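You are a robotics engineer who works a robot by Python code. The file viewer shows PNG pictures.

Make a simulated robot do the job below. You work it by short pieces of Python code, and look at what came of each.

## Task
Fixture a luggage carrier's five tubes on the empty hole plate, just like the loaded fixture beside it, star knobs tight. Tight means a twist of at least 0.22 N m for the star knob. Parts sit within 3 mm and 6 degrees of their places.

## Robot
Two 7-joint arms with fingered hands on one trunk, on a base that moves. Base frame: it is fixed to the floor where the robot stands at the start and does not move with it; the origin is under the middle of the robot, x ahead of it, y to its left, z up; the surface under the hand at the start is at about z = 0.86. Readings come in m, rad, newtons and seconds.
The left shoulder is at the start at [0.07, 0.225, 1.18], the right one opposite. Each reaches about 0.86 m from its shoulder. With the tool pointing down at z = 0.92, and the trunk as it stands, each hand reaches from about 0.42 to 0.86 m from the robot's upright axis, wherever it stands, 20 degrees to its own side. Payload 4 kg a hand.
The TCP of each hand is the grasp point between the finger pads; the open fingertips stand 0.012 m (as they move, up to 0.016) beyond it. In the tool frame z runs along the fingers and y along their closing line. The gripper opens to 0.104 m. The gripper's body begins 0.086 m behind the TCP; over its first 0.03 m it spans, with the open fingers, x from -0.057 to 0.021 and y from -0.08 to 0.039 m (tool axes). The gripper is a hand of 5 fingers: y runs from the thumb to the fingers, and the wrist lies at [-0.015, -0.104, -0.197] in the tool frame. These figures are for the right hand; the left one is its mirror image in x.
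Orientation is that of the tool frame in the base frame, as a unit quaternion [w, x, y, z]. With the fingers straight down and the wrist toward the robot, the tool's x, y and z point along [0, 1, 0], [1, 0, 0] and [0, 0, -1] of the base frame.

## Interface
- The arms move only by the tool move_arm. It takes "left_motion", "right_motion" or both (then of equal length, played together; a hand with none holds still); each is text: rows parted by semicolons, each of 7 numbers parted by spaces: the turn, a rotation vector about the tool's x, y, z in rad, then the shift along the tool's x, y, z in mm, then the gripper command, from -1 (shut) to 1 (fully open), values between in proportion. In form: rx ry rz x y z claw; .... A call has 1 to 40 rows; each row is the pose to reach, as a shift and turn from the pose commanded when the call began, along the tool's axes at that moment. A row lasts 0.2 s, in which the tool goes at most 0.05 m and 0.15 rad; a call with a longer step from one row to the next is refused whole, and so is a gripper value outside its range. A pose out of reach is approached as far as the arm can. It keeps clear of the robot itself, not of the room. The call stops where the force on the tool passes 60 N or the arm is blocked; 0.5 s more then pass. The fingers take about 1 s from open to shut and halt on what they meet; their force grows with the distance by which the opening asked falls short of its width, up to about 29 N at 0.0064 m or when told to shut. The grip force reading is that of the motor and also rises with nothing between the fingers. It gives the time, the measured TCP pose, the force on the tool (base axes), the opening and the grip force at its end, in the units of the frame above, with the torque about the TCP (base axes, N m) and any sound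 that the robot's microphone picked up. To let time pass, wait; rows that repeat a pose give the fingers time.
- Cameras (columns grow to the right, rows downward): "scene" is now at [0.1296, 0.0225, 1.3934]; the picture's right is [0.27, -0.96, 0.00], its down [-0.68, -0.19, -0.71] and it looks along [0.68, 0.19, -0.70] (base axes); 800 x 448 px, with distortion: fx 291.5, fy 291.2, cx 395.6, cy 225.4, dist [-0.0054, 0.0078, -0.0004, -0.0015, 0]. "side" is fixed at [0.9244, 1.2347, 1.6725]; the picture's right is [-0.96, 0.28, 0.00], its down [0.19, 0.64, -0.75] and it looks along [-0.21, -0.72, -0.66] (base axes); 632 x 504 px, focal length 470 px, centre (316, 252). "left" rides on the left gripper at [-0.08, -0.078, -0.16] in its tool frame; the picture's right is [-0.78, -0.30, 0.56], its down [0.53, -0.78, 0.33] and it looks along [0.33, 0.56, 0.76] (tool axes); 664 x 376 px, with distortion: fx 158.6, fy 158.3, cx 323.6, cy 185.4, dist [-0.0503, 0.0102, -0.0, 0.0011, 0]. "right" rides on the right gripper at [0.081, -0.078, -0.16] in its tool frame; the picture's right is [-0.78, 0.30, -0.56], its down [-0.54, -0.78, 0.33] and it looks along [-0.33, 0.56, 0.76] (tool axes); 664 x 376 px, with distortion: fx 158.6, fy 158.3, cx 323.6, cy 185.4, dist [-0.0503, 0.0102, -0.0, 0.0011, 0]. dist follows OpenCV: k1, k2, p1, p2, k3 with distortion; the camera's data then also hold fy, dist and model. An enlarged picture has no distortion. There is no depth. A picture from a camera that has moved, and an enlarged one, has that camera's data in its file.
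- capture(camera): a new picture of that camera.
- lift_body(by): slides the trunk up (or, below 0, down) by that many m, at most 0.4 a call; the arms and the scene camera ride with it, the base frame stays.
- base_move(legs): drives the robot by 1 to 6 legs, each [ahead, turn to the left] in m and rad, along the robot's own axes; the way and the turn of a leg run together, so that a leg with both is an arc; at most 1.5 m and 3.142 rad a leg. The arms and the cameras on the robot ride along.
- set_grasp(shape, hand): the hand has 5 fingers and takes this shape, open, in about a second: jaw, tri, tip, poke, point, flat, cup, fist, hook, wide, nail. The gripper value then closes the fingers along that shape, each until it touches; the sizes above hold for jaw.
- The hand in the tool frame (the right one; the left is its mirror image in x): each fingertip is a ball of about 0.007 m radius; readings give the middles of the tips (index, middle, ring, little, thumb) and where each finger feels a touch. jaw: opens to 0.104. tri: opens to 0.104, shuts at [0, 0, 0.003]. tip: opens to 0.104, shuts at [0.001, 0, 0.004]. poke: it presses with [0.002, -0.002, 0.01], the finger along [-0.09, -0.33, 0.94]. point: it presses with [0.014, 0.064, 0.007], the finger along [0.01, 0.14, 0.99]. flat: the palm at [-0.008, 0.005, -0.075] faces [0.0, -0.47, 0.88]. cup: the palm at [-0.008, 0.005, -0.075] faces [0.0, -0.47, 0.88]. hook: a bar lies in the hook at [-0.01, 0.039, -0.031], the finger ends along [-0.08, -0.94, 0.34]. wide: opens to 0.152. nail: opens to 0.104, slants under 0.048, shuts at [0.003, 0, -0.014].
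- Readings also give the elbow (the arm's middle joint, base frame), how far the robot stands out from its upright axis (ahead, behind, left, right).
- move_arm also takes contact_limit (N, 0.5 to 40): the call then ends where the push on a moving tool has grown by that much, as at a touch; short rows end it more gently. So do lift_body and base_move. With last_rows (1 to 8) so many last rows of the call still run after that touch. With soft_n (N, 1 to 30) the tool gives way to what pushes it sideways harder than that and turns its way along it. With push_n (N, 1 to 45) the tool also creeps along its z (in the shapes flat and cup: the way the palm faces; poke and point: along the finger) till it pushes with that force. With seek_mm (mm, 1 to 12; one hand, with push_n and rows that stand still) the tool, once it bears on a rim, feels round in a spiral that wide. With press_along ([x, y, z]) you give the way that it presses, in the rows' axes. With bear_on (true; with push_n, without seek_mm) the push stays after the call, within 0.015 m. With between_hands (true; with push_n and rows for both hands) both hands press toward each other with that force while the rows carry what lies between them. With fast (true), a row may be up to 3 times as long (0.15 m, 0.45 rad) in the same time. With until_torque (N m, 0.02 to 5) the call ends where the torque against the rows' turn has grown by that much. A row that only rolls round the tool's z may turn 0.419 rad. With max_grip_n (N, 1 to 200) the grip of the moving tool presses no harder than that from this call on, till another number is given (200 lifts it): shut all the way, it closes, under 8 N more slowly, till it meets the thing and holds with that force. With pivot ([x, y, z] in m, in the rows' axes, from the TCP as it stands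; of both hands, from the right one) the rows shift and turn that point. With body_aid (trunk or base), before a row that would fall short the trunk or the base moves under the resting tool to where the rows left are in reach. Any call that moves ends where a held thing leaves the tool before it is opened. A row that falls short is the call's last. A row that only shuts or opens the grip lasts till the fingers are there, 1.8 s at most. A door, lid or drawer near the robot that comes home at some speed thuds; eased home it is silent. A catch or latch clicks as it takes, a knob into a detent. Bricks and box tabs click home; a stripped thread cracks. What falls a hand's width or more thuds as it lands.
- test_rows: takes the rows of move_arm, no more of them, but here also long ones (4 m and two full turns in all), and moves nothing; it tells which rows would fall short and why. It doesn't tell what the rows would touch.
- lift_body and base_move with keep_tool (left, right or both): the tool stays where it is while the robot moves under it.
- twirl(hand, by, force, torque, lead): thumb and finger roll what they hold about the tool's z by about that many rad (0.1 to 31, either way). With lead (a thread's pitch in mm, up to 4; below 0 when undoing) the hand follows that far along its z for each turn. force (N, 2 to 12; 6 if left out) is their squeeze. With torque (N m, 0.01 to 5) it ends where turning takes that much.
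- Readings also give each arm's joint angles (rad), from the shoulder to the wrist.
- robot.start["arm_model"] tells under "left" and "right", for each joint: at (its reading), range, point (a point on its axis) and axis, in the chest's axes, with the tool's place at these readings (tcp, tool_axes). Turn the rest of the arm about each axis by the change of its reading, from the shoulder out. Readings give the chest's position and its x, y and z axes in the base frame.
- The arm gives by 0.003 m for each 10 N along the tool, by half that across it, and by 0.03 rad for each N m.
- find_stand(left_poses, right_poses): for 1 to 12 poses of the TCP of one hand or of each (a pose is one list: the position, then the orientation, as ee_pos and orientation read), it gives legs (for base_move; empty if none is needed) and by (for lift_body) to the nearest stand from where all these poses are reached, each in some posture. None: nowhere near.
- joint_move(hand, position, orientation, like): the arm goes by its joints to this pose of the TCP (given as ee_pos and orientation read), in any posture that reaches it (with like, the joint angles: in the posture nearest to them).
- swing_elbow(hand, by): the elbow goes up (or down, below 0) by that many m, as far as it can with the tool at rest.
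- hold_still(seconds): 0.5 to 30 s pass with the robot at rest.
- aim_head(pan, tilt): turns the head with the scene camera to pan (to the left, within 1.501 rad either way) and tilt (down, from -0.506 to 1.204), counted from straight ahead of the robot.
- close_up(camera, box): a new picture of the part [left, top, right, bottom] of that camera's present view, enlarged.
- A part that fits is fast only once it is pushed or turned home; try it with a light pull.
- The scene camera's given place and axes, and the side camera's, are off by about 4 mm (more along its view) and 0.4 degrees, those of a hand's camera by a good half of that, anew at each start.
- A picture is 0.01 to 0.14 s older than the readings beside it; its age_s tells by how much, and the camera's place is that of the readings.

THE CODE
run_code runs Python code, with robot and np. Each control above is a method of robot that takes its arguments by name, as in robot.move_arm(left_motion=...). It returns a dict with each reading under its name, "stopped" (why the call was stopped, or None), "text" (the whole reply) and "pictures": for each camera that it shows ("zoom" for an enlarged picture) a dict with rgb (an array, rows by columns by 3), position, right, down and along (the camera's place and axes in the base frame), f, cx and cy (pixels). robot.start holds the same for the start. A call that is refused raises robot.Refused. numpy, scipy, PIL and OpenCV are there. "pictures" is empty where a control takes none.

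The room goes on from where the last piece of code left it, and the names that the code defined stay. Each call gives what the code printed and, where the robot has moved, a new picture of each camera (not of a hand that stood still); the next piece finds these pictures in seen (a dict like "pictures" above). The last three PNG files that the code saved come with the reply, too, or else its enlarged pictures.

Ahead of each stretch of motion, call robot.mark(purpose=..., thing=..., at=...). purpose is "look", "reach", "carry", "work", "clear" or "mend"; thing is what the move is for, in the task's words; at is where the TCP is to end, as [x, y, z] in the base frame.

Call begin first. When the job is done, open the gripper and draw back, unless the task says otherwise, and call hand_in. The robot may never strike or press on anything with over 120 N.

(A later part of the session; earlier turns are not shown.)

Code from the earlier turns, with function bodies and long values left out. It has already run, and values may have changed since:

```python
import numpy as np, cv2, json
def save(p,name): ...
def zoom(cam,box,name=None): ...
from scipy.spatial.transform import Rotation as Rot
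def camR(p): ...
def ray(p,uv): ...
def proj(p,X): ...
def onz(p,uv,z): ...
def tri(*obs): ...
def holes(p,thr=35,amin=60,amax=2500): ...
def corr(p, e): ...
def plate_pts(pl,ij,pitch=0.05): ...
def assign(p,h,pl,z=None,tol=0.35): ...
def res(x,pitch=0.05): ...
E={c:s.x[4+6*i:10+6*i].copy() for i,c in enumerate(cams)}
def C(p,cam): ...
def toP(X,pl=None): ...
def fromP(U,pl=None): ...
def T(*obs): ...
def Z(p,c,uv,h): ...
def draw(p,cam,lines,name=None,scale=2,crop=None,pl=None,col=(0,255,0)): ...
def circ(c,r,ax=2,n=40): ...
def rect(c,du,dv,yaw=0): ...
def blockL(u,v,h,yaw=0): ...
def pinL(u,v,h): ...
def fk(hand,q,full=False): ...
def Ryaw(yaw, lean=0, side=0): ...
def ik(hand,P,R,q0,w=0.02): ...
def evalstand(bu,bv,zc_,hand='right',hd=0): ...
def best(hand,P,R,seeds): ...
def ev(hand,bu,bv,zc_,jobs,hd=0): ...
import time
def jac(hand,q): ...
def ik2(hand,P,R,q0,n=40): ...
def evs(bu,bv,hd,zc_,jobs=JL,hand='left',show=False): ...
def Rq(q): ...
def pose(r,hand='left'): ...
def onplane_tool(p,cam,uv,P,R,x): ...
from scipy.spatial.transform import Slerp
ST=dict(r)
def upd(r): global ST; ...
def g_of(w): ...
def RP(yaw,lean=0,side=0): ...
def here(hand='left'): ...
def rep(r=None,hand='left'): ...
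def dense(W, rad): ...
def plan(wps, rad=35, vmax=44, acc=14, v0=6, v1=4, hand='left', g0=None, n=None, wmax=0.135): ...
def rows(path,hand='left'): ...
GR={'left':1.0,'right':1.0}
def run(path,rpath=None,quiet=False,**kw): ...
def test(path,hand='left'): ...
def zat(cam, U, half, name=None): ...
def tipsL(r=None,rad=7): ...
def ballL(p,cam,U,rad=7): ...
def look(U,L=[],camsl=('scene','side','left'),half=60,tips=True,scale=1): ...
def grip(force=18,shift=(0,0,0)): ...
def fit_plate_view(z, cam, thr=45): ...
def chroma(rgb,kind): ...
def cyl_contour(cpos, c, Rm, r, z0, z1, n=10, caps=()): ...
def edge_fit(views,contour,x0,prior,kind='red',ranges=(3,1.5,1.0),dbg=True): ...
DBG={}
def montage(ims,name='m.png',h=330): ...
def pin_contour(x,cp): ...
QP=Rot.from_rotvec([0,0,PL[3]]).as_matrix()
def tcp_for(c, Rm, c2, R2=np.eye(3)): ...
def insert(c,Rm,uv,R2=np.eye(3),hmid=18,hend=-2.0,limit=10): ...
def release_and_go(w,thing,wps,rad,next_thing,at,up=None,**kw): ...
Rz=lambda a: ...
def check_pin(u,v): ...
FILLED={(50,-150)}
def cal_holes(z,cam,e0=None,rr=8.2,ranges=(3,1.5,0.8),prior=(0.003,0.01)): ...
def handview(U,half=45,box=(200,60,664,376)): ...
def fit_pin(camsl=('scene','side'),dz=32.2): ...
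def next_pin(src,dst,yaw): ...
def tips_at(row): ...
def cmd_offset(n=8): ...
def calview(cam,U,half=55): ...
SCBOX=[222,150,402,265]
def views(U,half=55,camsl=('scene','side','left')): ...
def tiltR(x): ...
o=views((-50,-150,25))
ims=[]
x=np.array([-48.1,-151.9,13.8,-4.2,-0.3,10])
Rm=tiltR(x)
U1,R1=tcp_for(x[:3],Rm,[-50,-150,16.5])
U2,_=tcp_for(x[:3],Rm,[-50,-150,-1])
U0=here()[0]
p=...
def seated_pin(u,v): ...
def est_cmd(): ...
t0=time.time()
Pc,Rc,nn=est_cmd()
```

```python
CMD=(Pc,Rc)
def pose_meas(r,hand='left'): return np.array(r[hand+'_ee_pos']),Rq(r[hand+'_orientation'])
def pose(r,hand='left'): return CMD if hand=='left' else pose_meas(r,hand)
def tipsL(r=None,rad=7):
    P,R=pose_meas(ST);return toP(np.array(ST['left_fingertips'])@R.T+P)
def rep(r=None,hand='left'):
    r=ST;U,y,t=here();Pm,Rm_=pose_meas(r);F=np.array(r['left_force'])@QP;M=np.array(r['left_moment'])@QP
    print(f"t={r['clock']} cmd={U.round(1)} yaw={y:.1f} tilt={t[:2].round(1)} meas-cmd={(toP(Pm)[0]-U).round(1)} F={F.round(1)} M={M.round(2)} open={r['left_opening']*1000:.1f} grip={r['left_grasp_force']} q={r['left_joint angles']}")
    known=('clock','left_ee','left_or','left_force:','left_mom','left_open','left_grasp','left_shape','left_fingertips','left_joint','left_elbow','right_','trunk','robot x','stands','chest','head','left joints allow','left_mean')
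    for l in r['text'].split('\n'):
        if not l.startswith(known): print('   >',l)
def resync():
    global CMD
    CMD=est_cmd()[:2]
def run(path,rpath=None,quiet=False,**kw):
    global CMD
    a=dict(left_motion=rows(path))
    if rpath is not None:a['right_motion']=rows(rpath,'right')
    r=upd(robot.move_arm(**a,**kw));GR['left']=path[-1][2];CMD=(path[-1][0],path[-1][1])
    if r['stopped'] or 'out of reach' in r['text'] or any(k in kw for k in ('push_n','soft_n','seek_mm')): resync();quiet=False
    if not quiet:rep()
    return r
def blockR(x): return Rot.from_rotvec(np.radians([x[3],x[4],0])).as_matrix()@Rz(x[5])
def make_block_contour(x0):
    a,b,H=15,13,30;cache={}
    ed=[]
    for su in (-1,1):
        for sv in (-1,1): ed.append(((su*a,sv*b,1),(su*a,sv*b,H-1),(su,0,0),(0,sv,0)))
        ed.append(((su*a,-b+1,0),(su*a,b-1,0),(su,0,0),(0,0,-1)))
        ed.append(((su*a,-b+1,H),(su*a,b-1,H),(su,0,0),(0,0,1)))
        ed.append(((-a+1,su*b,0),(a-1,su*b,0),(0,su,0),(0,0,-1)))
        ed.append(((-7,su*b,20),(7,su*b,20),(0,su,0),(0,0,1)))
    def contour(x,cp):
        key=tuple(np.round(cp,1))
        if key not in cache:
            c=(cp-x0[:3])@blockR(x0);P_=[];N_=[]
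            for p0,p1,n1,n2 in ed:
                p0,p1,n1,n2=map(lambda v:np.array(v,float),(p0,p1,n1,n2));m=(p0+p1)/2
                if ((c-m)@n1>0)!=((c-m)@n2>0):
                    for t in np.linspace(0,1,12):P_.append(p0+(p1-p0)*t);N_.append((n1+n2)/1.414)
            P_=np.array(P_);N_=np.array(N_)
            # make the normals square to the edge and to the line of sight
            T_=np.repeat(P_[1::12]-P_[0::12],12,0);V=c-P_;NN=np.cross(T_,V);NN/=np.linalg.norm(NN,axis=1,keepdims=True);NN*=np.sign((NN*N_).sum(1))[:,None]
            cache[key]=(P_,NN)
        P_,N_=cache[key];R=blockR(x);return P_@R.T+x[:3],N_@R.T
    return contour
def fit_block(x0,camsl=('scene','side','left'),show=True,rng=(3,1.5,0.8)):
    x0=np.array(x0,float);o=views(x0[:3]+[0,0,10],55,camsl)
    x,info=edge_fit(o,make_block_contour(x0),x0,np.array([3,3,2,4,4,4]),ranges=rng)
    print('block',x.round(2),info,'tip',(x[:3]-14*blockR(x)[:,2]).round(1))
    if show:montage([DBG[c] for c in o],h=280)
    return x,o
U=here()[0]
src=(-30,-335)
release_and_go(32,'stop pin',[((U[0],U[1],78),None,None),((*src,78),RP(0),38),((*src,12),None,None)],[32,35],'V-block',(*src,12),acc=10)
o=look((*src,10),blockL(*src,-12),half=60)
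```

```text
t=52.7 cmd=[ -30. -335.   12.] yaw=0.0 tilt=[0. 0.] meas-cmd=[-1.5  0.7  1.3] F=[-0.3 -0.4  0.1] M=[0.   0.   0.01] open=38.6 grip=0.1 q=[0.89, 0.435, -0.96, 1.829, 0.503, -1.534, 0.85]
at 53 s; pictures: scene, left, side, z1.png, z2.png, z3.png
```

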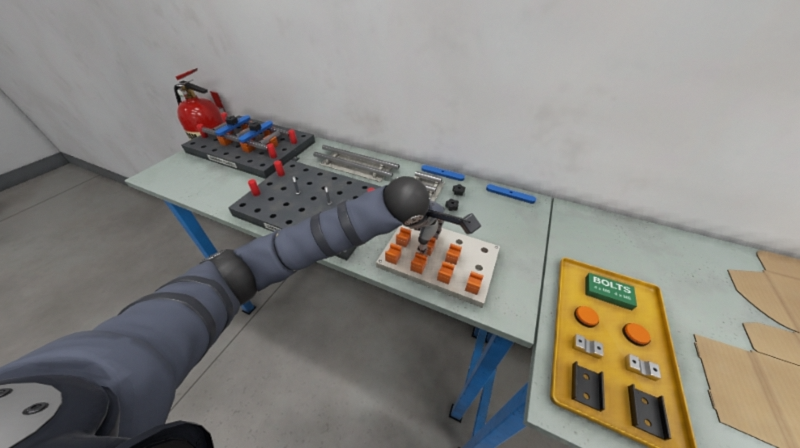

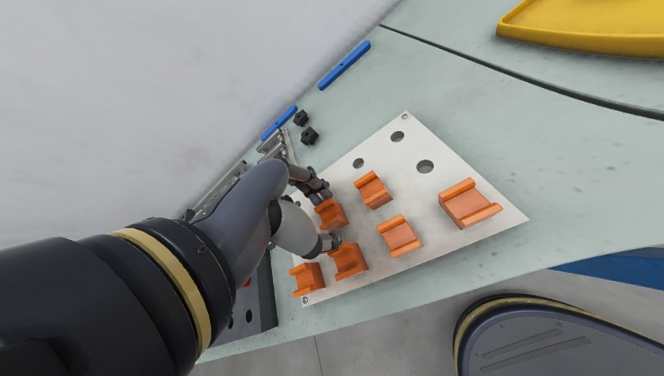

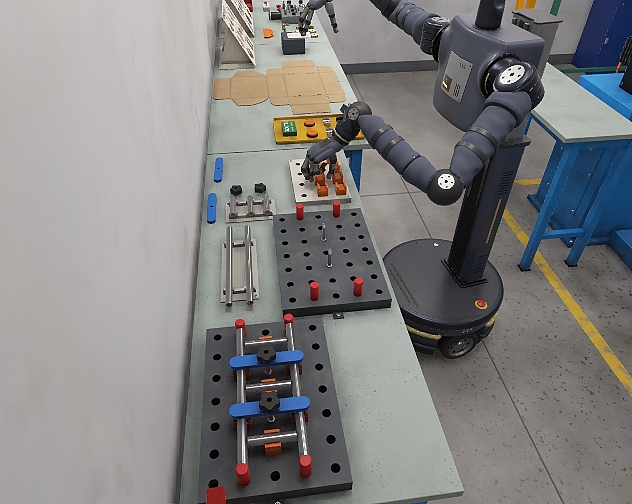

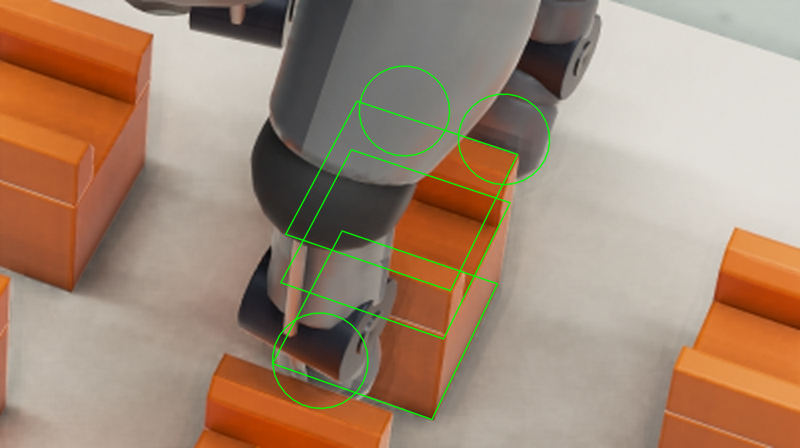

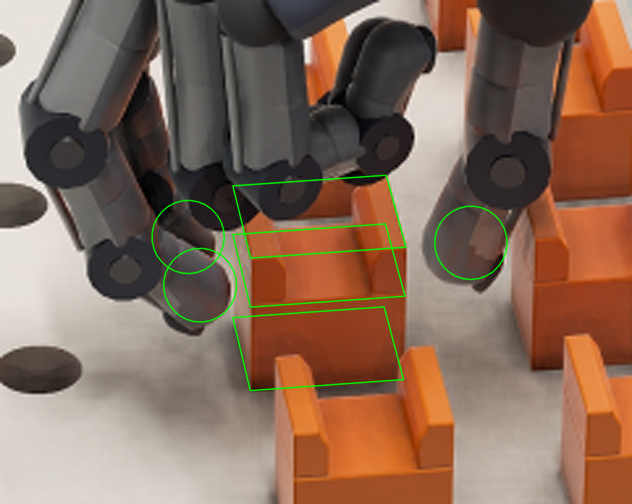

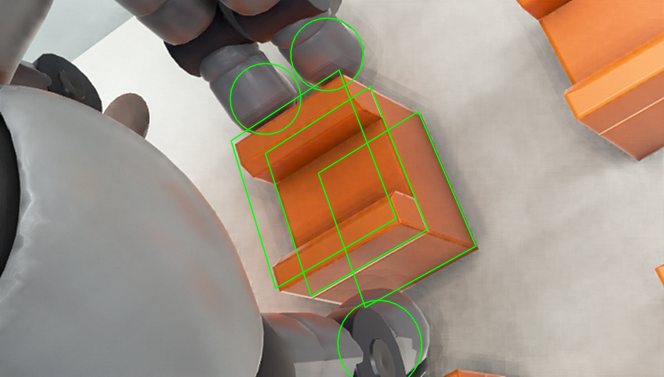

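```python
def carry_block(dst,yaw,byaw,hz=108,force=14,lean=0,hover=26):
    grip(force);Ug,y0,_=here();dz=Ug[2]+12
    robot.mark(purpose='carry',thing='V-block',at=fromP([*dst,dz])[0].tolist())
    p=plan([((Ug[0],Ug[1],Ug[2]+18),None,None),((Ug[0],Ug[1],hz),None,None),((*dst,hz),RP(yaw,lean),None),((*dst,dz+hover),None,None)],rad=[1,48,42],acc=11)
    t=robot.test_rows(left_motion=rows(p))['text']
    if not t.startswith('every'): print(t);return None,None
    run(p)
    return fit_block([*dst,hover,0,0,byaw])
x,o=carry_block((50,50),0,0)
```

```text
t=54.2 cmd=[ -30. -335.   12.] yaw=0.0 tilt=[0. 0.] meas-cmd=[-1.4  0.5  0.9] F=[ 1.3 -0.6  0.2] M=[-0.02  0.02 -0.01] open=26.0 grip=13.9 q=[0.89, 0.435, -0.96, 1.829, 0.501, -1.532, 0.848]
   > left_touch: [[-0.0095, 0.0147, 0.0043], [0.0085, 0.0139, 0.0038], -, -, [0.0, -0.0157, 0.0018]]
t=57.7 cmd=[50. 50. 50.] yaw=0.0 tilt=[0. 0.] meas-cmd=[ 0.8  0.2 -0.4] F=[-0.3  0.7 -1.2] M=[-0.    0.03  0.03] open=25.2 grip=14.1 q=[1.08, 0.737, -0.623, 0.956, 1.038, -1.169, -0.201]
   > left_touch: [[-0.0088, 0.0137, 0.0032], [0.0093, 0.0149, 0.0041], -, -, [-0.0003, -0.016, 0.0027]]
block [49.84 50.38 23.93 -0.25 -0.64 -1.01] {'scene': (40, 72), 'side': (39, 72), 'left': (54, 72)} tip [50.  50.3  9.9]
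at 58 s; pictures: scene, left, side, m.png
```

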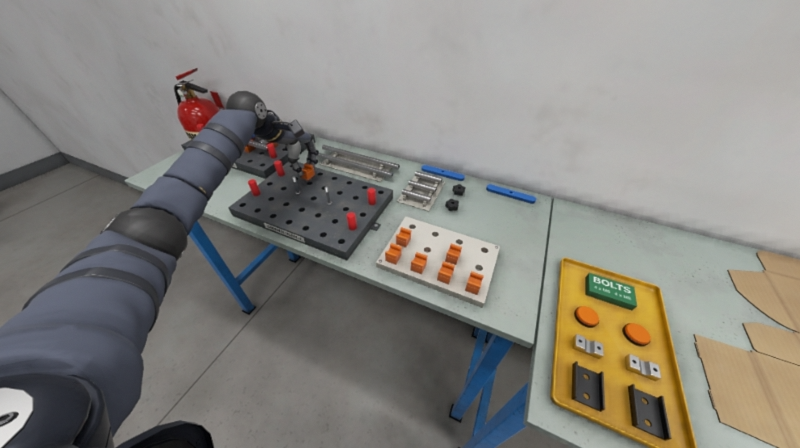

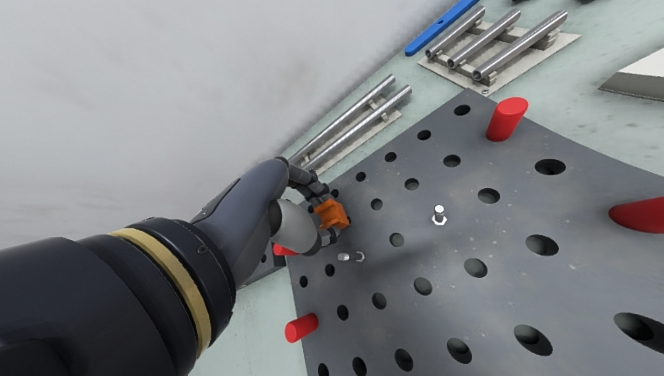

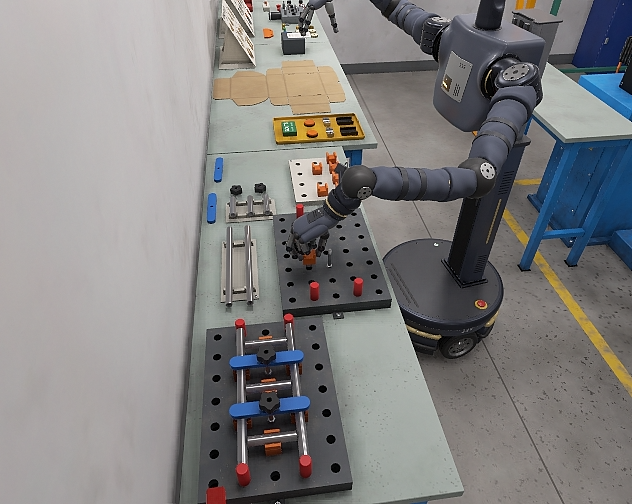

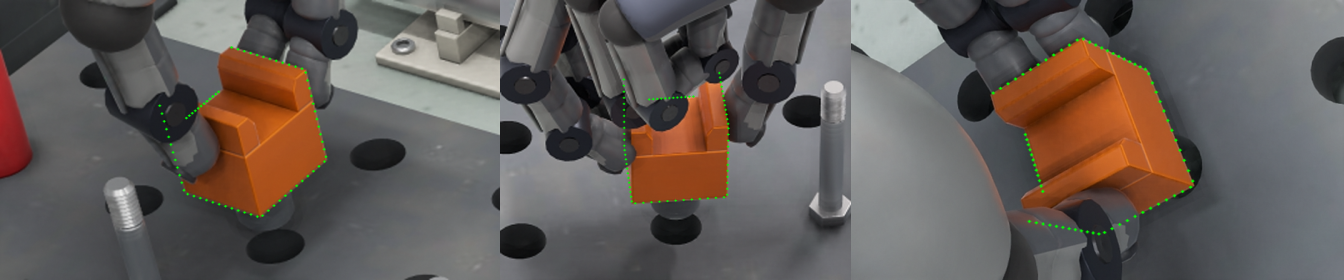

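```python
def seat_block(x,dst,byaw):
    insert(x[:3],blockR(x),dst,Rz(byaw),hmid=19,hend=-1.0)
    h=max(0,here()[0][2]-SEAT)
    y,o=fit_block([*dst,h,0,0,byaw])
    ok=abs(y[2])<1.0 and np.hypot(y[0]-dst[0],y[1]-dst[1])<1.2 and abs(y[5]-byaw)<2.5
    if ok:FILLED.add(tuple(dst))
    return ok
def insert(c,Rm,uv,R2=np.eye(3),hmid=18,hend=-2.0,limit=10):
    global SEAT
    U1,R1=tcp_for(c,Rm,[*uv,hmid],R2);U2,_=tcp_for(c,Rm,[*uv,hend],R2);SEAT=U2[2]-hend
    return run(plan([(U1,R1,None),(U2,None,None)],rad=2,vmax=5,v0=4,v1=3),contact_limit=limit)
def next_block(src,yaw,wrel=36,w=38,hz=92,gh=12):
    U=here()[0]
    return release_and_go(wrel,'V-block',[((U[0],U[1],U[2]+22),None,None),((U[0],U[1],hz),None,None),((*src,hz),RP(yaw),w),((*src,gh),None,None)],[1,40,42],'V-block',(*src,gh),acc=11)
assert seat_block(x,(50,50),0)
next_block((-30,-395),0)
x,o=carry_block((50,-50),0,0)
```

```text
t=59.4 cmd=[50.5 49.5 25.1] yaw=1.0 tilt=[0.6 0.2] meas-cmd=[-0.2  0.4 -0.2] F=[-0.3  1.3  0.4] M=[-0.01 -0.    0.  ] open=25.8 grip=14.3 q=[1.049, 0.723, -0.628, 0.937, 1.018, -1.131, -0.188]
   > left_touch: [[-0.0089, 0.0136, 0.0037], [0.009, 0.0144, 0.0026], -, -, [0.0007, -0.0157, 0.0022]]
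block [49.56 49.51  0.39  0.86  0.59  0.76] {'scene': (50, 72), 'side': (36, 72), 'left': (53, 72)} tip [ 49.4  49.7 -13.6]
t=64.5 cmd=[ -30. -395.   12.] yaw=0.0 tilt=[0. 0.] meas-cmd=[ 0.2  1.3 -1.3] F=[-0.2  0.4  0.3] M=[-0.03 -0.01 -0.01] open=38.8 grip=0.2 q=[0.92, 0.284, -1.025, 1.766, 0.435, -1.585, 0.92]
t=66.0 cmd=[ -30. -395.   12.] yaw=0.0 tilt=[0. 0.] meas-cmd=[ 0.1  1.4 -0.9] F=[-1.  -0.1  0.4] M=[-0.02 -0.01 -0.03] open=25.3 grip=14.4 q=[0.918, 0.286, -1.025, 1.768, 0.435, -1.585, 0.92]
   > left_touch: [[-0.0091, 0.0136, 0.0041], [0.0091, 0.0141, 0.0039], -, -, [0.0003, -0.0156, 0.0027]]
t=69.3 cmd=[ 50. -50.  50.] yaw=0.0 tilt=[0. 0.] meas-cmd=[ 1.6  0.5 -0.8] F=[ 0.4  0.5 -1.1] M=[0.03 0.   0.02] open=25.1 grip=14.0 q=[0.993, 0.7, -0.653, 1.265, 0.906, -1.239, 0.112]
   > left_touch: [[-0.0087, 0.0135, 0.0038], [0.009, 0.0133, 0.0042], -, -, [-0.0009, -0.0162, 0.003]]
block [ 49.7  -49.18  24.83   0.83   0.26  -0.53] {'scene': (37, 72), 'side': (32, 72), 'left': (52, 72)} tip [ 49.6 -49.   10.8]
at 69 s; pictures: scene, left, side, m.png
```

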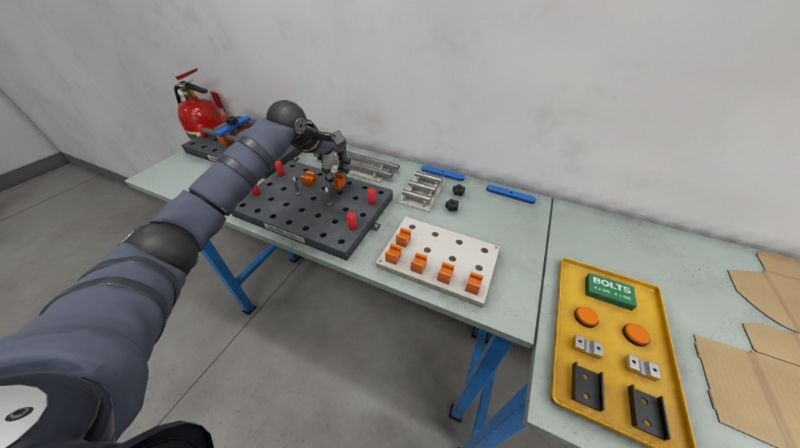

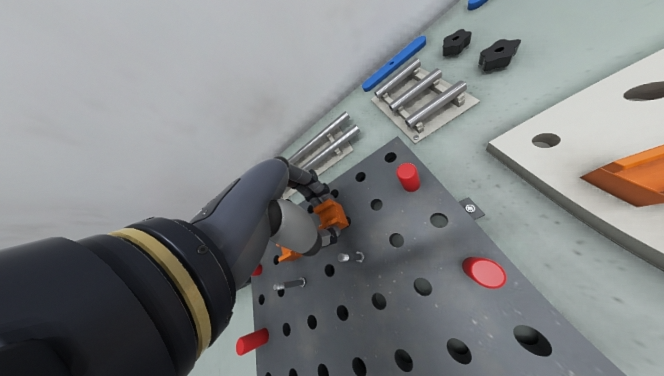

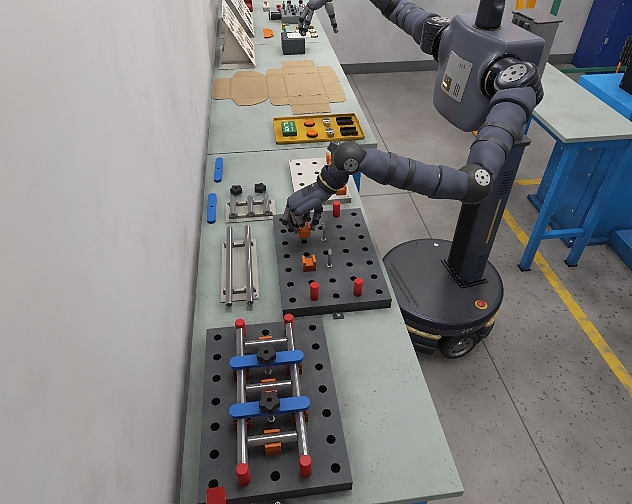

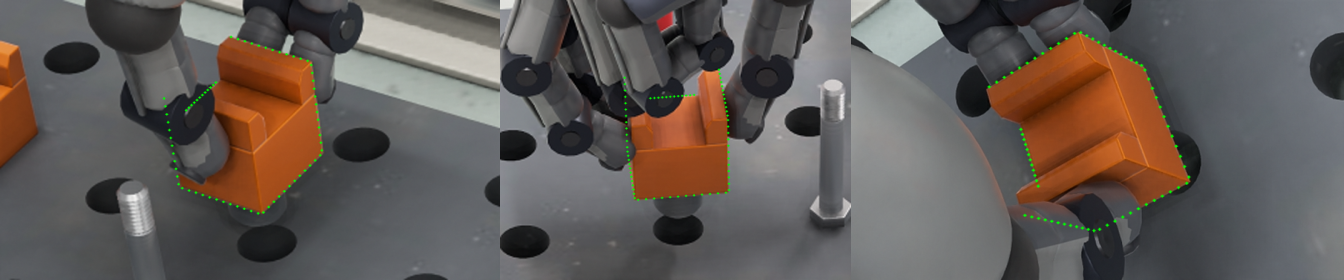

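```python
assert seat_block(x,(50,-50),0)
fit_block([50,50,0,0,0,0],camsl=('scene','side'),show=False)
def test_seq(poses):
    path=[(fromP(U)[0],R,-1) for U,R in poses];print(robot.test_rows(left_motion=rows(path))['text'].split('\nleft fingertips')[0])
test_seq([((50,-50,92),RP(0)),((-85,-455,92),RP(0)),((-85,-455,12),RP(0)),((-85,-455,108),RP(0)),((0,-100,108),RP(-90)),((0,-100,24),RP(-90))])
test_seq([((50,-50,92),RP(0)),((-30,-275,12),RP(0)),((0,100,108),RP(90)),((0,100,24),RP(90)),((0,100,92),RP(90)),((-85,-275,92),RP(90)),((-85,-275,6),RP(90)),((-50,50,108),RP(90)),((-50,50,20),RP(90))])
test_seq([((50,-50,92),RP(0)),((0,100,108),RP(90)),((-85,-335,92),RP(90)),((-85,-335,6),RP(90)),((-50,-50,108),RP(90)),((-50,-50,20),RP(90)),((-85,-395,92),RP(90)),((-85,-395,6),RP(90))])
```

```text
t=70.9 cmd=[ 50.2 -50.5  24.2] yaw=0.5 tilt=[-0.3 -0.8] meas-cmd=[ 0.   0.3 -0.8] F=[-0.2 -0.  -1. ] M=[-0.02  0.01  0.02] open=25.0 grip=13.9 q=[0.946, 0.696, -0.646, 1.253, 0.901, -1.185, 0.113]
   > left_touch: [[-0.0088, 0.0137, 0.0045], [0.0092, 0.0139, 0.0042], -, -, [-0.0017, -0.0161, 0.0023]]
block [ 49.72 -50.49   0.66  -0.04  -0.25   1.16] {'scene': (50, 72), 'side': (41, 72), 'left': (54, 72)} tip [ 49.8 -50.5 -13.3]
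block [49.93 49.76 -0.08  0.79 -0.38  0.18] {'scene': (53, 72), 'side': (64, 72)} tip [ 50.   50.  -14.1]
every row is in reach
every row is in reach
every row is in reach
at 71 s; pictures: scene, left, side, m.png
```

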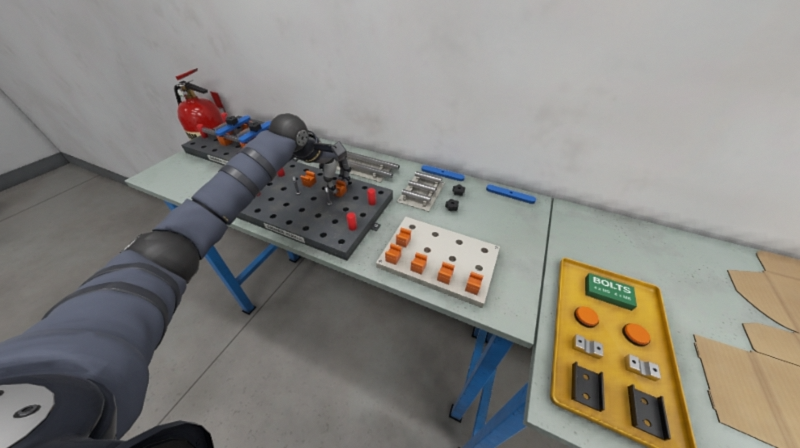

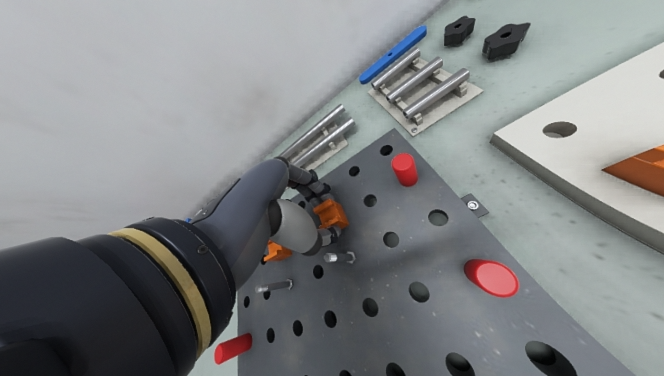

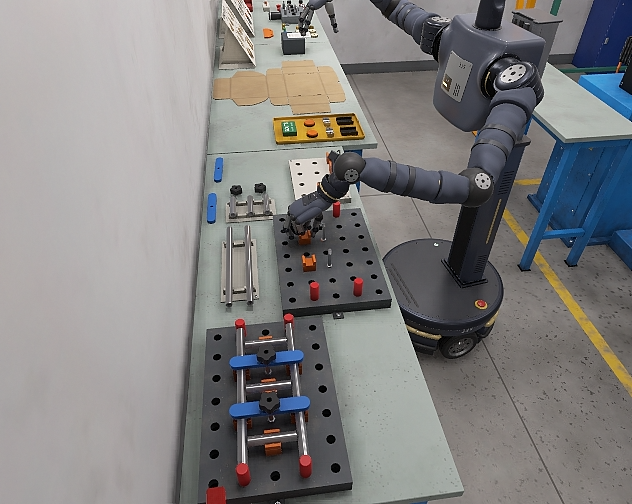

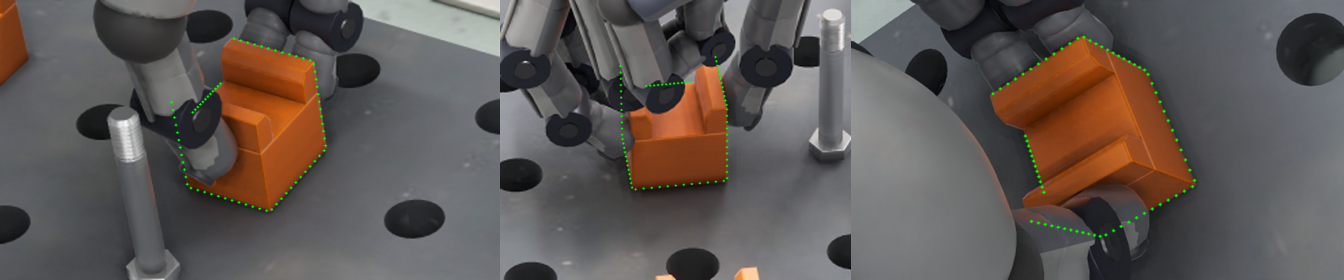

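```python
def seat_block(x,dst,byaw):
    insert(x[:3],blockR(x),dst,Rz(byaw),hmid=19,hend=-1.6)
    h=max(0,here()[0][2]-SEAT)
    y,o=fit_block([*dst,h,0,0,byaw])
    ok=abs(y[2])<1.0 and np.hypot(y[0]-dst[0],y[1]-dst[1])<1.2 and abs(y[5]-byaw)<2.5
    if ok:FILLED.add(tuple(dst))
    return ok
next_block((-85,-455),0)
x,o=carry_block((0,-100),-90,-90)
```

```text
t=75.8 cmd=[ -85. -455.   12.] yaw=0.0 tilt=[0. 0.] meas-cmd=[ 1.  -1.7 -1.7] F=[ 0.5  0.3 -0.9] M=[-0.02  0.03  0.01] open=37.8 grip=0.1 q=[1.051, 0.239, -1.286, 1.88, 0.487, -1.655, 1.229]
t=76.9 cmd=[ -85. -455.   12.] yaw=0.0 tilt=[0. 0.] meas-cmd=[ 1.1 -1.3 -1.8] F=[ 0.7  0.1 -0.7] M=[0.01 0.01 0.  ] open=26.7 grip=14.3 q=[1.051, 0.241, -1.285, 1.88, 0.487, -1.656, 1.227]
   > left_touch: [[-0.0085, 0.014, 0.0039], [0.0086, 0.0129, 0.0031], -, -, [0.0006, -0.0169, 0.0027]]
t=82.0 cmd=[   0. -100.   50.] yaw=-90.0 tilt=[0. 0.] meas-cmd=[-1.8  1.3 -0.7] F=[-0.9 -0.6  0. ] M=[0.01 0.01 0.  ] open=24.8 grip=14.1 q=[1.292, 0.55, -0.925, 0.679, 1.682, -1.735, -1.611]
   > left_touch: [[-0.0095, 0.0139, 0.0041], [0.009, 0.0135, 0.0042], -, -, [-0.0002, -0.0169, 0.0033]]
block [  0.78 -97.35  26.1    0.67  -0.53 -91.88] {'scene': (36, 72), 'side': (38, 72), 'left': (48, 72)} tip [  0.9 -97.2  12.1]
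at 82 s; pictures: scene, left, side, m.png
```

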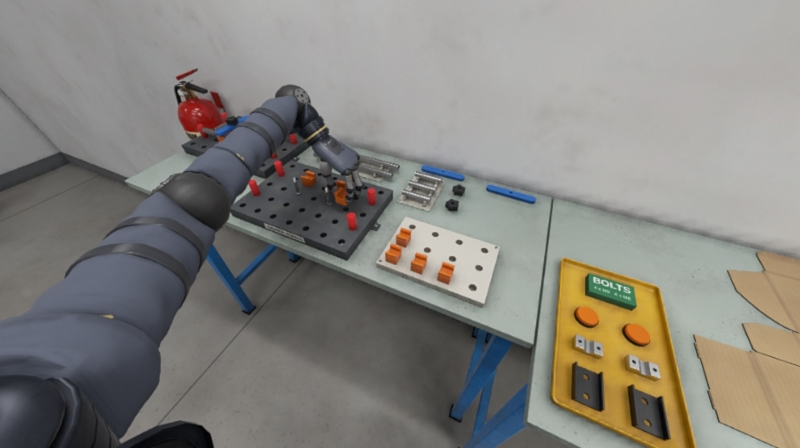

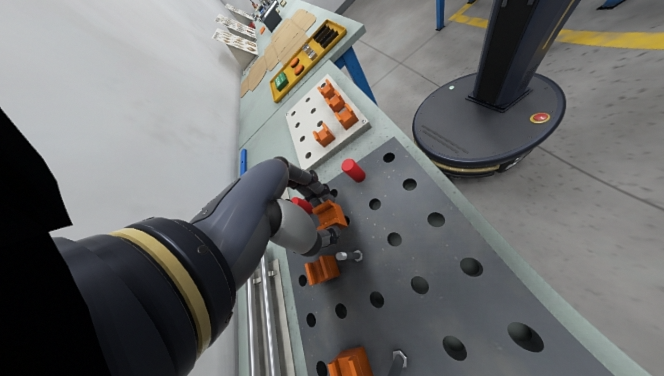

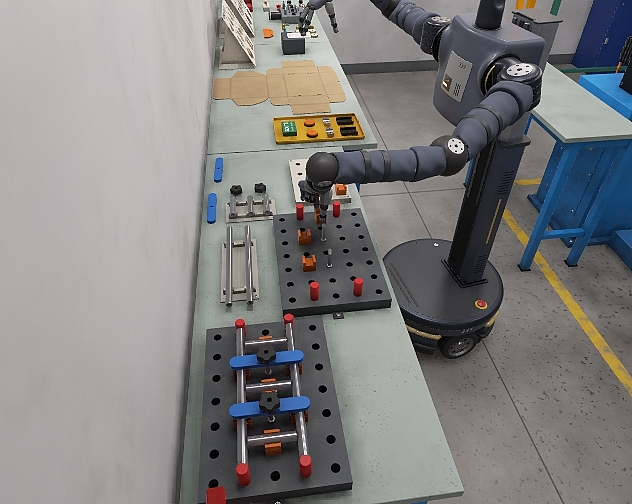

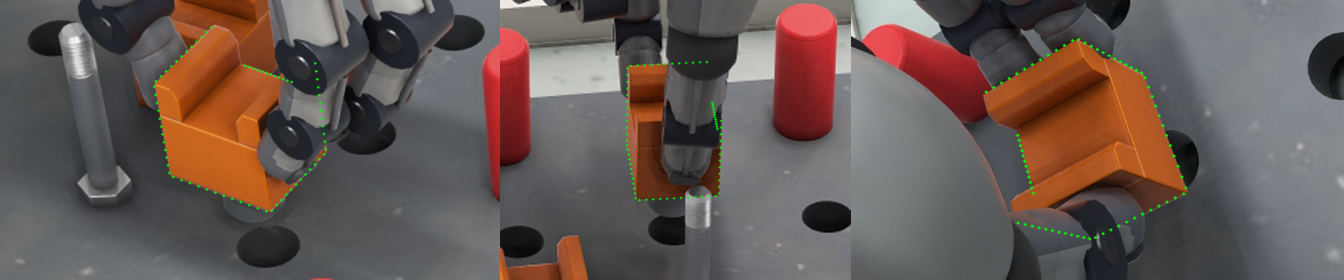

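```python
x[1]-=0.4
assert seat_block(x,(0,-100),-90)
next_block((-30,-275),0)
x,o=carry_block((0,100),90,90)
```

```text
t=83.7 cmd=[  -0.5 -102.    22.3] yaw=-88.1 tilt=[-0.7 -0.5] meas-cmd=[-0.4 -0.3  1.5] F=[-1.6  0.3  1.8] M=[-0.04 -0.01  0.02] open=25.4 grip=13.8 q=[1.251, 0.536, -0.915, 0.646, 1.676, -1.695, -1.623]
   > left_touch: [[-0.009, 0.0119, 0.0041], [0.009, 0.0129, 0.0039], -, -, [0.0001, -0.0176, 0.0017]]
block [  0.25 -99.65  -0.01   0.23   1.16 -88.71] {'scene': (37, 72), 'side': (37, 72), 'left': (49, 72)} tip [ -0.  -99.6 -14. ]
t=89.6 cmd=[ -30. -275.   12.] yaw=0.0 tilt=[0. 0.] meas-cmd=[ 1.  -2.9 -0.8] F=[ 0.6 -0.4 -0.8] M=[-0.01 -0.01  0.04] open=37.5 grip=0.2 q=[1.038, 0.656, -1.138, 1.838, 0.686, -1.344, 0.911]
t=90.7 cmd=[ -30. -275.   12.] yaw=0.0 tilt=[0. 0.] meas-cmd=[ 0.7 -1.8 -0.6] F=[-1.3 -0.1  0.1] M=[0.03 0.   0.01] open=25.8 grip=13.6 q=[1.038, 0.658, -1.138, 1.84, 0.688, -1.344, 0.911]
   > left_touch: [[-0.0093, 0.0146, 0.0036], [0.0082, 0.015, 0.0033], -, -, [-0.0004, -0.0156, 0.0024]]
t=96.0 cmd=[ -0. 100.  50.] yaw=90.0 tilt=[0. 0.] meas-cmd=[-0.1  0.7 -0.6] F=[-0.4  0.  -0.9] M=[-0.01 -0.    0.  ] open=24.8 grip=13.9 q=[1.251, 0.688, -1.023, 0.942, 0.518, -1.67, 1.503]
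   > left_touch: [[-0.0091, 0.0139, 0.004], [0.0091, 0.0138, 0.0031], -, -, [0.0002, -0.0161, 0.0028]]
block [ 0.29 99.5  26.3  -0.84  0.92 90.27] {'scene': (47, 72), 'side': (26, 72), 'left': (45, 72)} tip [ 0.1 99.3 12.3]
at 96 s; pictures: scene, left, side, m.png
```

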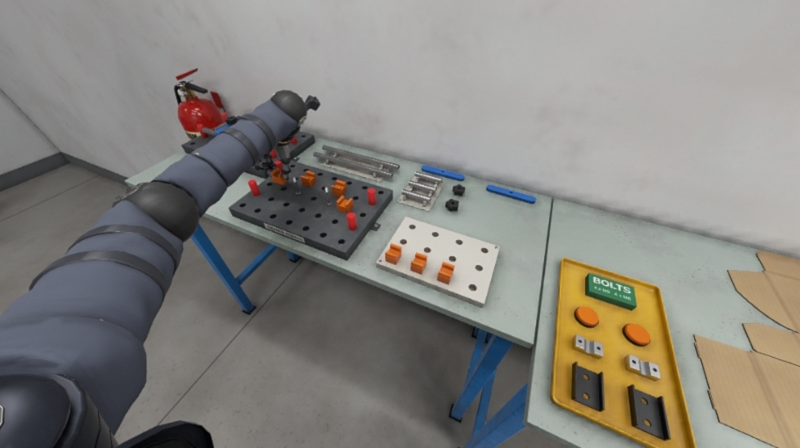

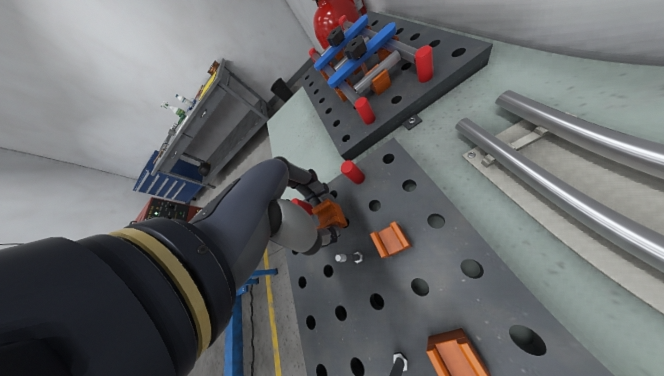

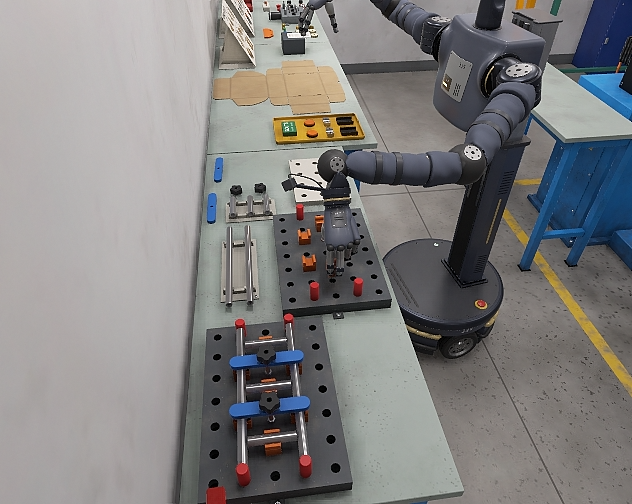

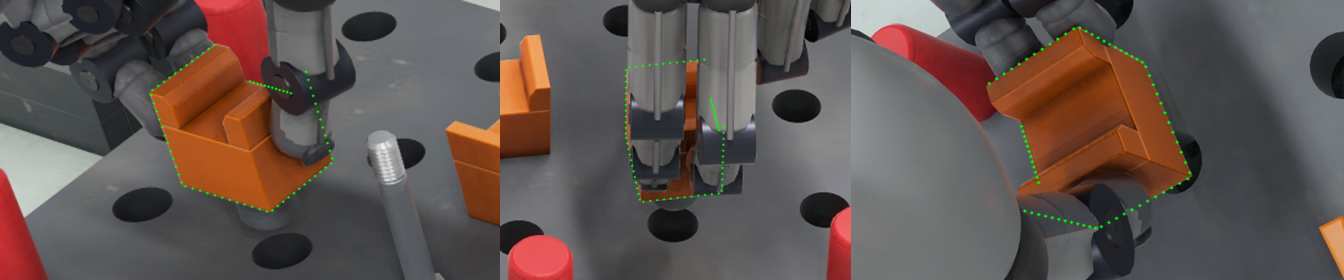

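```python
assert seat_block(x,(0,100),90)
next_block((-85,-275),90,w=35,gh=6)
o=look((-85,-275,8),blockL(-85,-275,-12),half=75)
```

```text
t=97.5 cmd=[ -0.7 100.2  22.1] yaw=89.7 tilt=[-0.8 -0.9] meas-cmd=[ 0.2  0.4 -0. ] F=[1.  0.8 1.1] M=[ 0.   -0.01  0.07] open=24.7 grip=14.3 q=[1.197, 0.689, -1.019, 0.949, 0.504, -1.623, 1.543]
   > left_touch: [[-0.0078, 0.0143, 0.0043], [0.0086, 0.0137, 0.0028], -, -, [-0.0005, -0.016, 0.0027]]
block [-0.28 99.8  -0.22  0.12 -0.27 90.09] {'scene': (49, 72), 'side': (28, 72), 'left': (48, 72)} tip [ -0.2  99.8 -14.2]
t=102.3 cmd=[ -85. -275.    6.] yaw=90.0 tilt=[0. 0.] meas-cmd=[ 3.9 -0.8 -0.4] F=[ 0.5  0.7 -0.2] M=[-0.   -0.04 -0.02] open=36.6 grip=0.1 q=[1.731, 0.269, -2.051, 1.609, 1.454, -1.719, 2.724]
at 102 s; pictures: scene, left, side, z1.png, z2.png, z3.png
```

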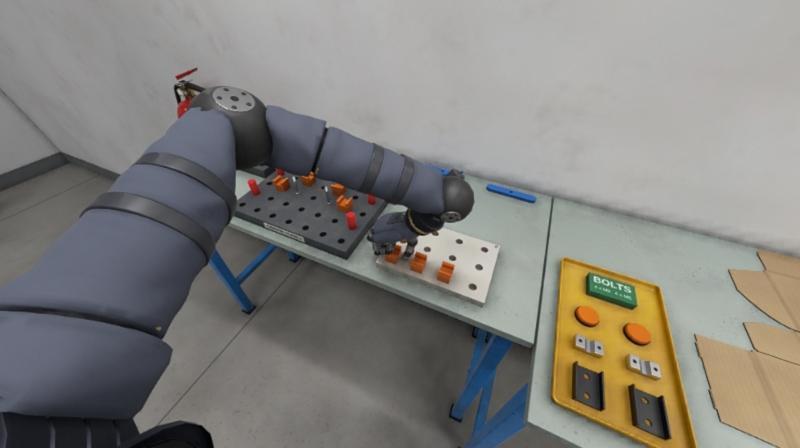

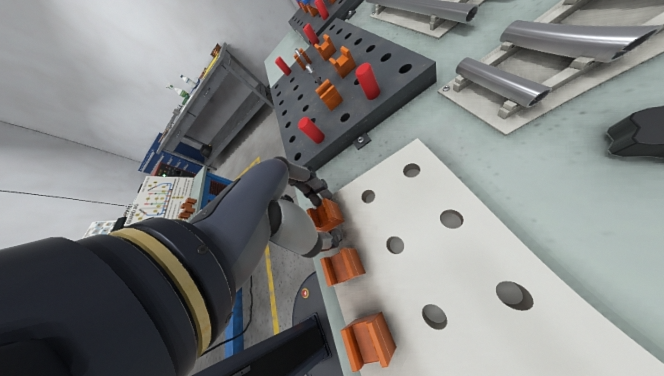

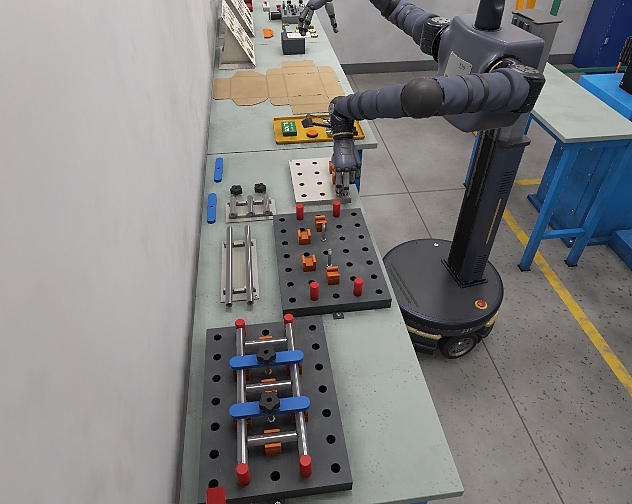

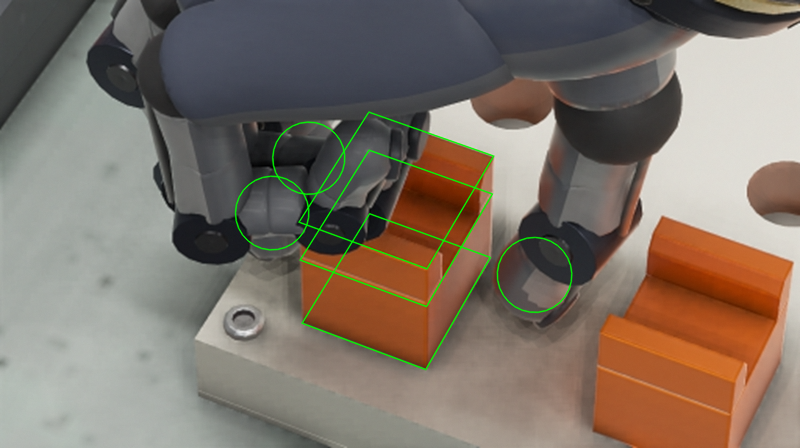

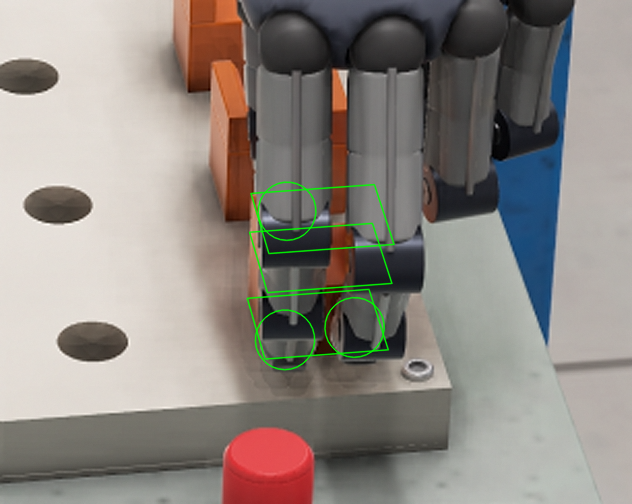

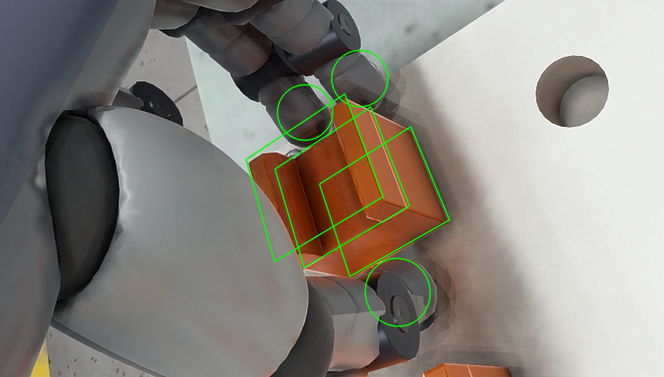

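```python
P_,R_=CMD
X,e=tri((C(o['scene'],'scene'),(214,232)),(C(o['side'],'side'),(529,133)));print('little PIP',((X-P_)@R_*1000).round(1),e)
print('little DIP outer face',onplane_tool(o['scene'],'scene',[(211,240),(335,232)],P_,R_,51))
x,o=carry_block((-50,50),90,0,hz=104)
```

```text
little PIP [ 45.2  14.1 -41.1] [0.0003 0.0003]
little DIP outer face [[ 51.   11.1 -47.2]
 [ 51.  -12.5 -61.4]]
t=103.5 cmd=[ -85. -275.    6.] yaw=90.0 tilt=[0. 0.] meas-cmd=[ 3.9 -0.6 -0.3] F=[ 0.5 -0.8  0.2] M=[0.   0.05 0.02] open=24.6 grip=14.0 q=[1.731, 0.271, -2.051, 1.609, 1.454, -1.721, 2.724]
   > left_touch: [[-0.0085, 0.0132, 0.0043], [0.0089, 0.0141, 0.003], -, -, [-0.0003, -0.0112, 0.0035]]
t=106.8 cmd=[-50.  50.  44.] yaw=90.0 tilt=[0. 0.] meas-cmd=[-1.  -1.6  1.7] F=[ 0.3 -0.6 -1.2] M=[-0.02 -0.05 -0.01] open=23.5 grip=13.6 q=[1.833, 0.82, -2.162, 1.361, 1.225, -1.459, 1.998]
   > left_touch: [[-0.0093, 0.0135, 0.0028], [0.0091, 0.0134, 0.003], -, -, [-0.0003, -0.0123, 0.0033]]
block [-51.33  49.56  26.52  -1.27  -0.47  -0.56] {'scene': (37, 72), 'side': (23, 72), 'left': (34, 72)} tip [-51.2  49.2  12.5]
at 107 s; pictures: scene, left, side, m.png
```

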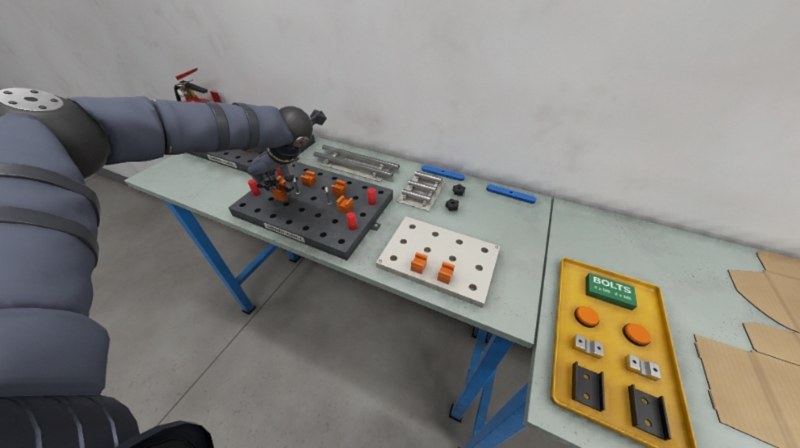

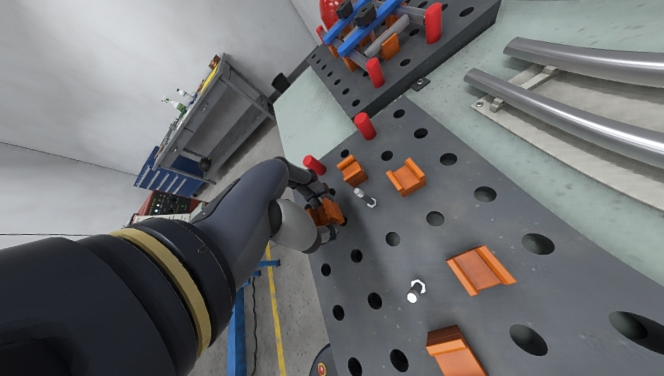

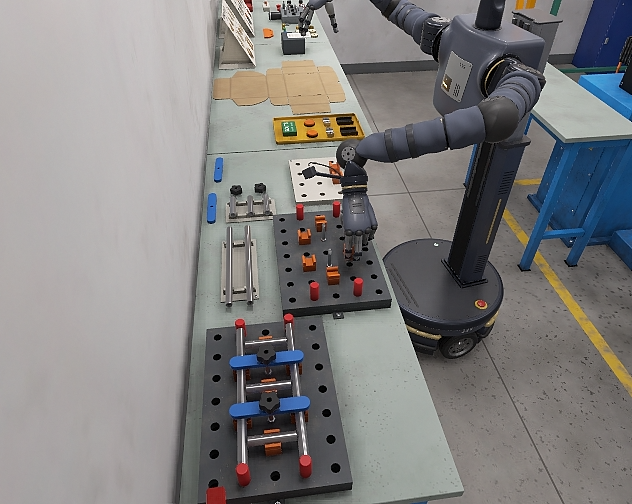

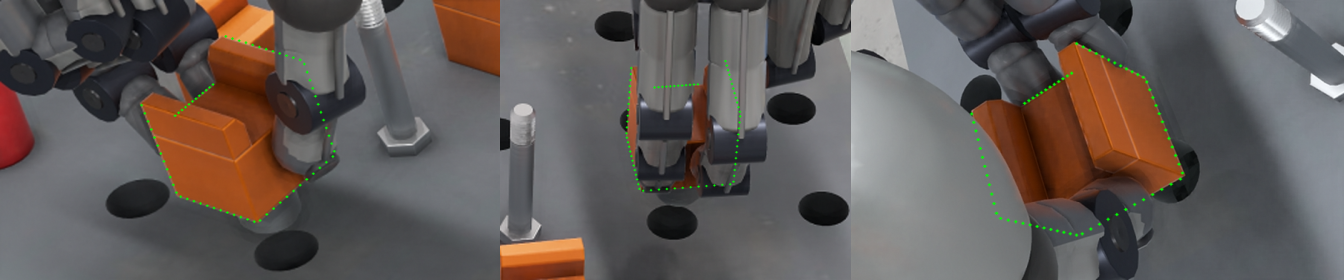

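```python
assert seat_block(x,(-50,50),0)
next_block((-85,-335),90,wrel=33,w=35,gh=6,hz=85)
x,o=carry_block((-50,-50),90,0,hz=100)
```

```text
t=108.3 cmd=[-48.5  50.1  15.9] yaw=90.5 tilt=[-1.3  0.5] meas-cmd=[ 1.2 -0.1  2. ] F=[ 0.8 -1.9  0. ] M=[-0.03 -0.    0.01] open=23.5 grip=14.0 q=[1.77, 0.792, -2.166, 1.326, 1.199, -1.435, 2.032]
   > left_touch: [[-0.0087, 0.0133, 0.0033], [0.0087, 0.0141, 0.0024], -, -, [0.0002, -0.012, 0.0028]]
block [-50.22  50.19  -0.29   0.38   0.13  -0.44] {'scene': (37, 72), 'side': (23, 72), 'left': (34, 72)} tip [-50.2  50.3 -14.3]
t=113.2 cmd=[ -85. -335.    6.] yaw=90.0 tilt=[0. 0.] meas-cmd=[ 0.9 -0.3  0.8] F=[ 0.7 -0.2 -0.6] M=[0.   0.   0.02] open=36.3 grip=0.0 q=[1.749, 0.098, -2.066, 1.527, 1.553, -1.714, 2.787]
t=114.2 cmd=[ -85. -335.    6.] yaw=90.0 tilt=[0. 0.] meas-cmd=[ 1.1 -0.3  0.8] F=[ 0.4 -0.1  0.9] M=[ 0.02  0.   -0.01] open=23.8 grip=14.3 q=[1.749, 0.099, -2.066, 1.527, 1.553, -1.712, 2.787]
   > left_touch: [[-0.0093, 0.0132, 0.0044], [0.0087, 0.0126, 0.0042], -, -, [-0.0002, -0.0138, 0.003]]
t=117.2 cmd=[-50. -50.  44.] yaw=90.0 tilt=[0. 0.] meas-cmd=[ 0.1 -0.8 -3. ] F=[-0.2  0.7 -1.1] M=[0. 0. 0.] open=23.2 grip=14.0 q=[1.833, 0.695, -2.142, 1.511, 1.276, -1.571, 2.234]
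   > left_touch: [[-0.0085, 0.0128, 0.0039], [0.0089, 0.0126, 0.0037], -, -, [-0.0001, -0.013, 0.0029]]
block [-49.51 -51.01  24.11   0.09  -0.18  -1.7 ] {'scene': (34, 72), 'side': (26, 72), 'left': (37, 72)} tip [-49.5 -51.   10.1]
at 117 s; pictures: scene, left, side, m.png
```

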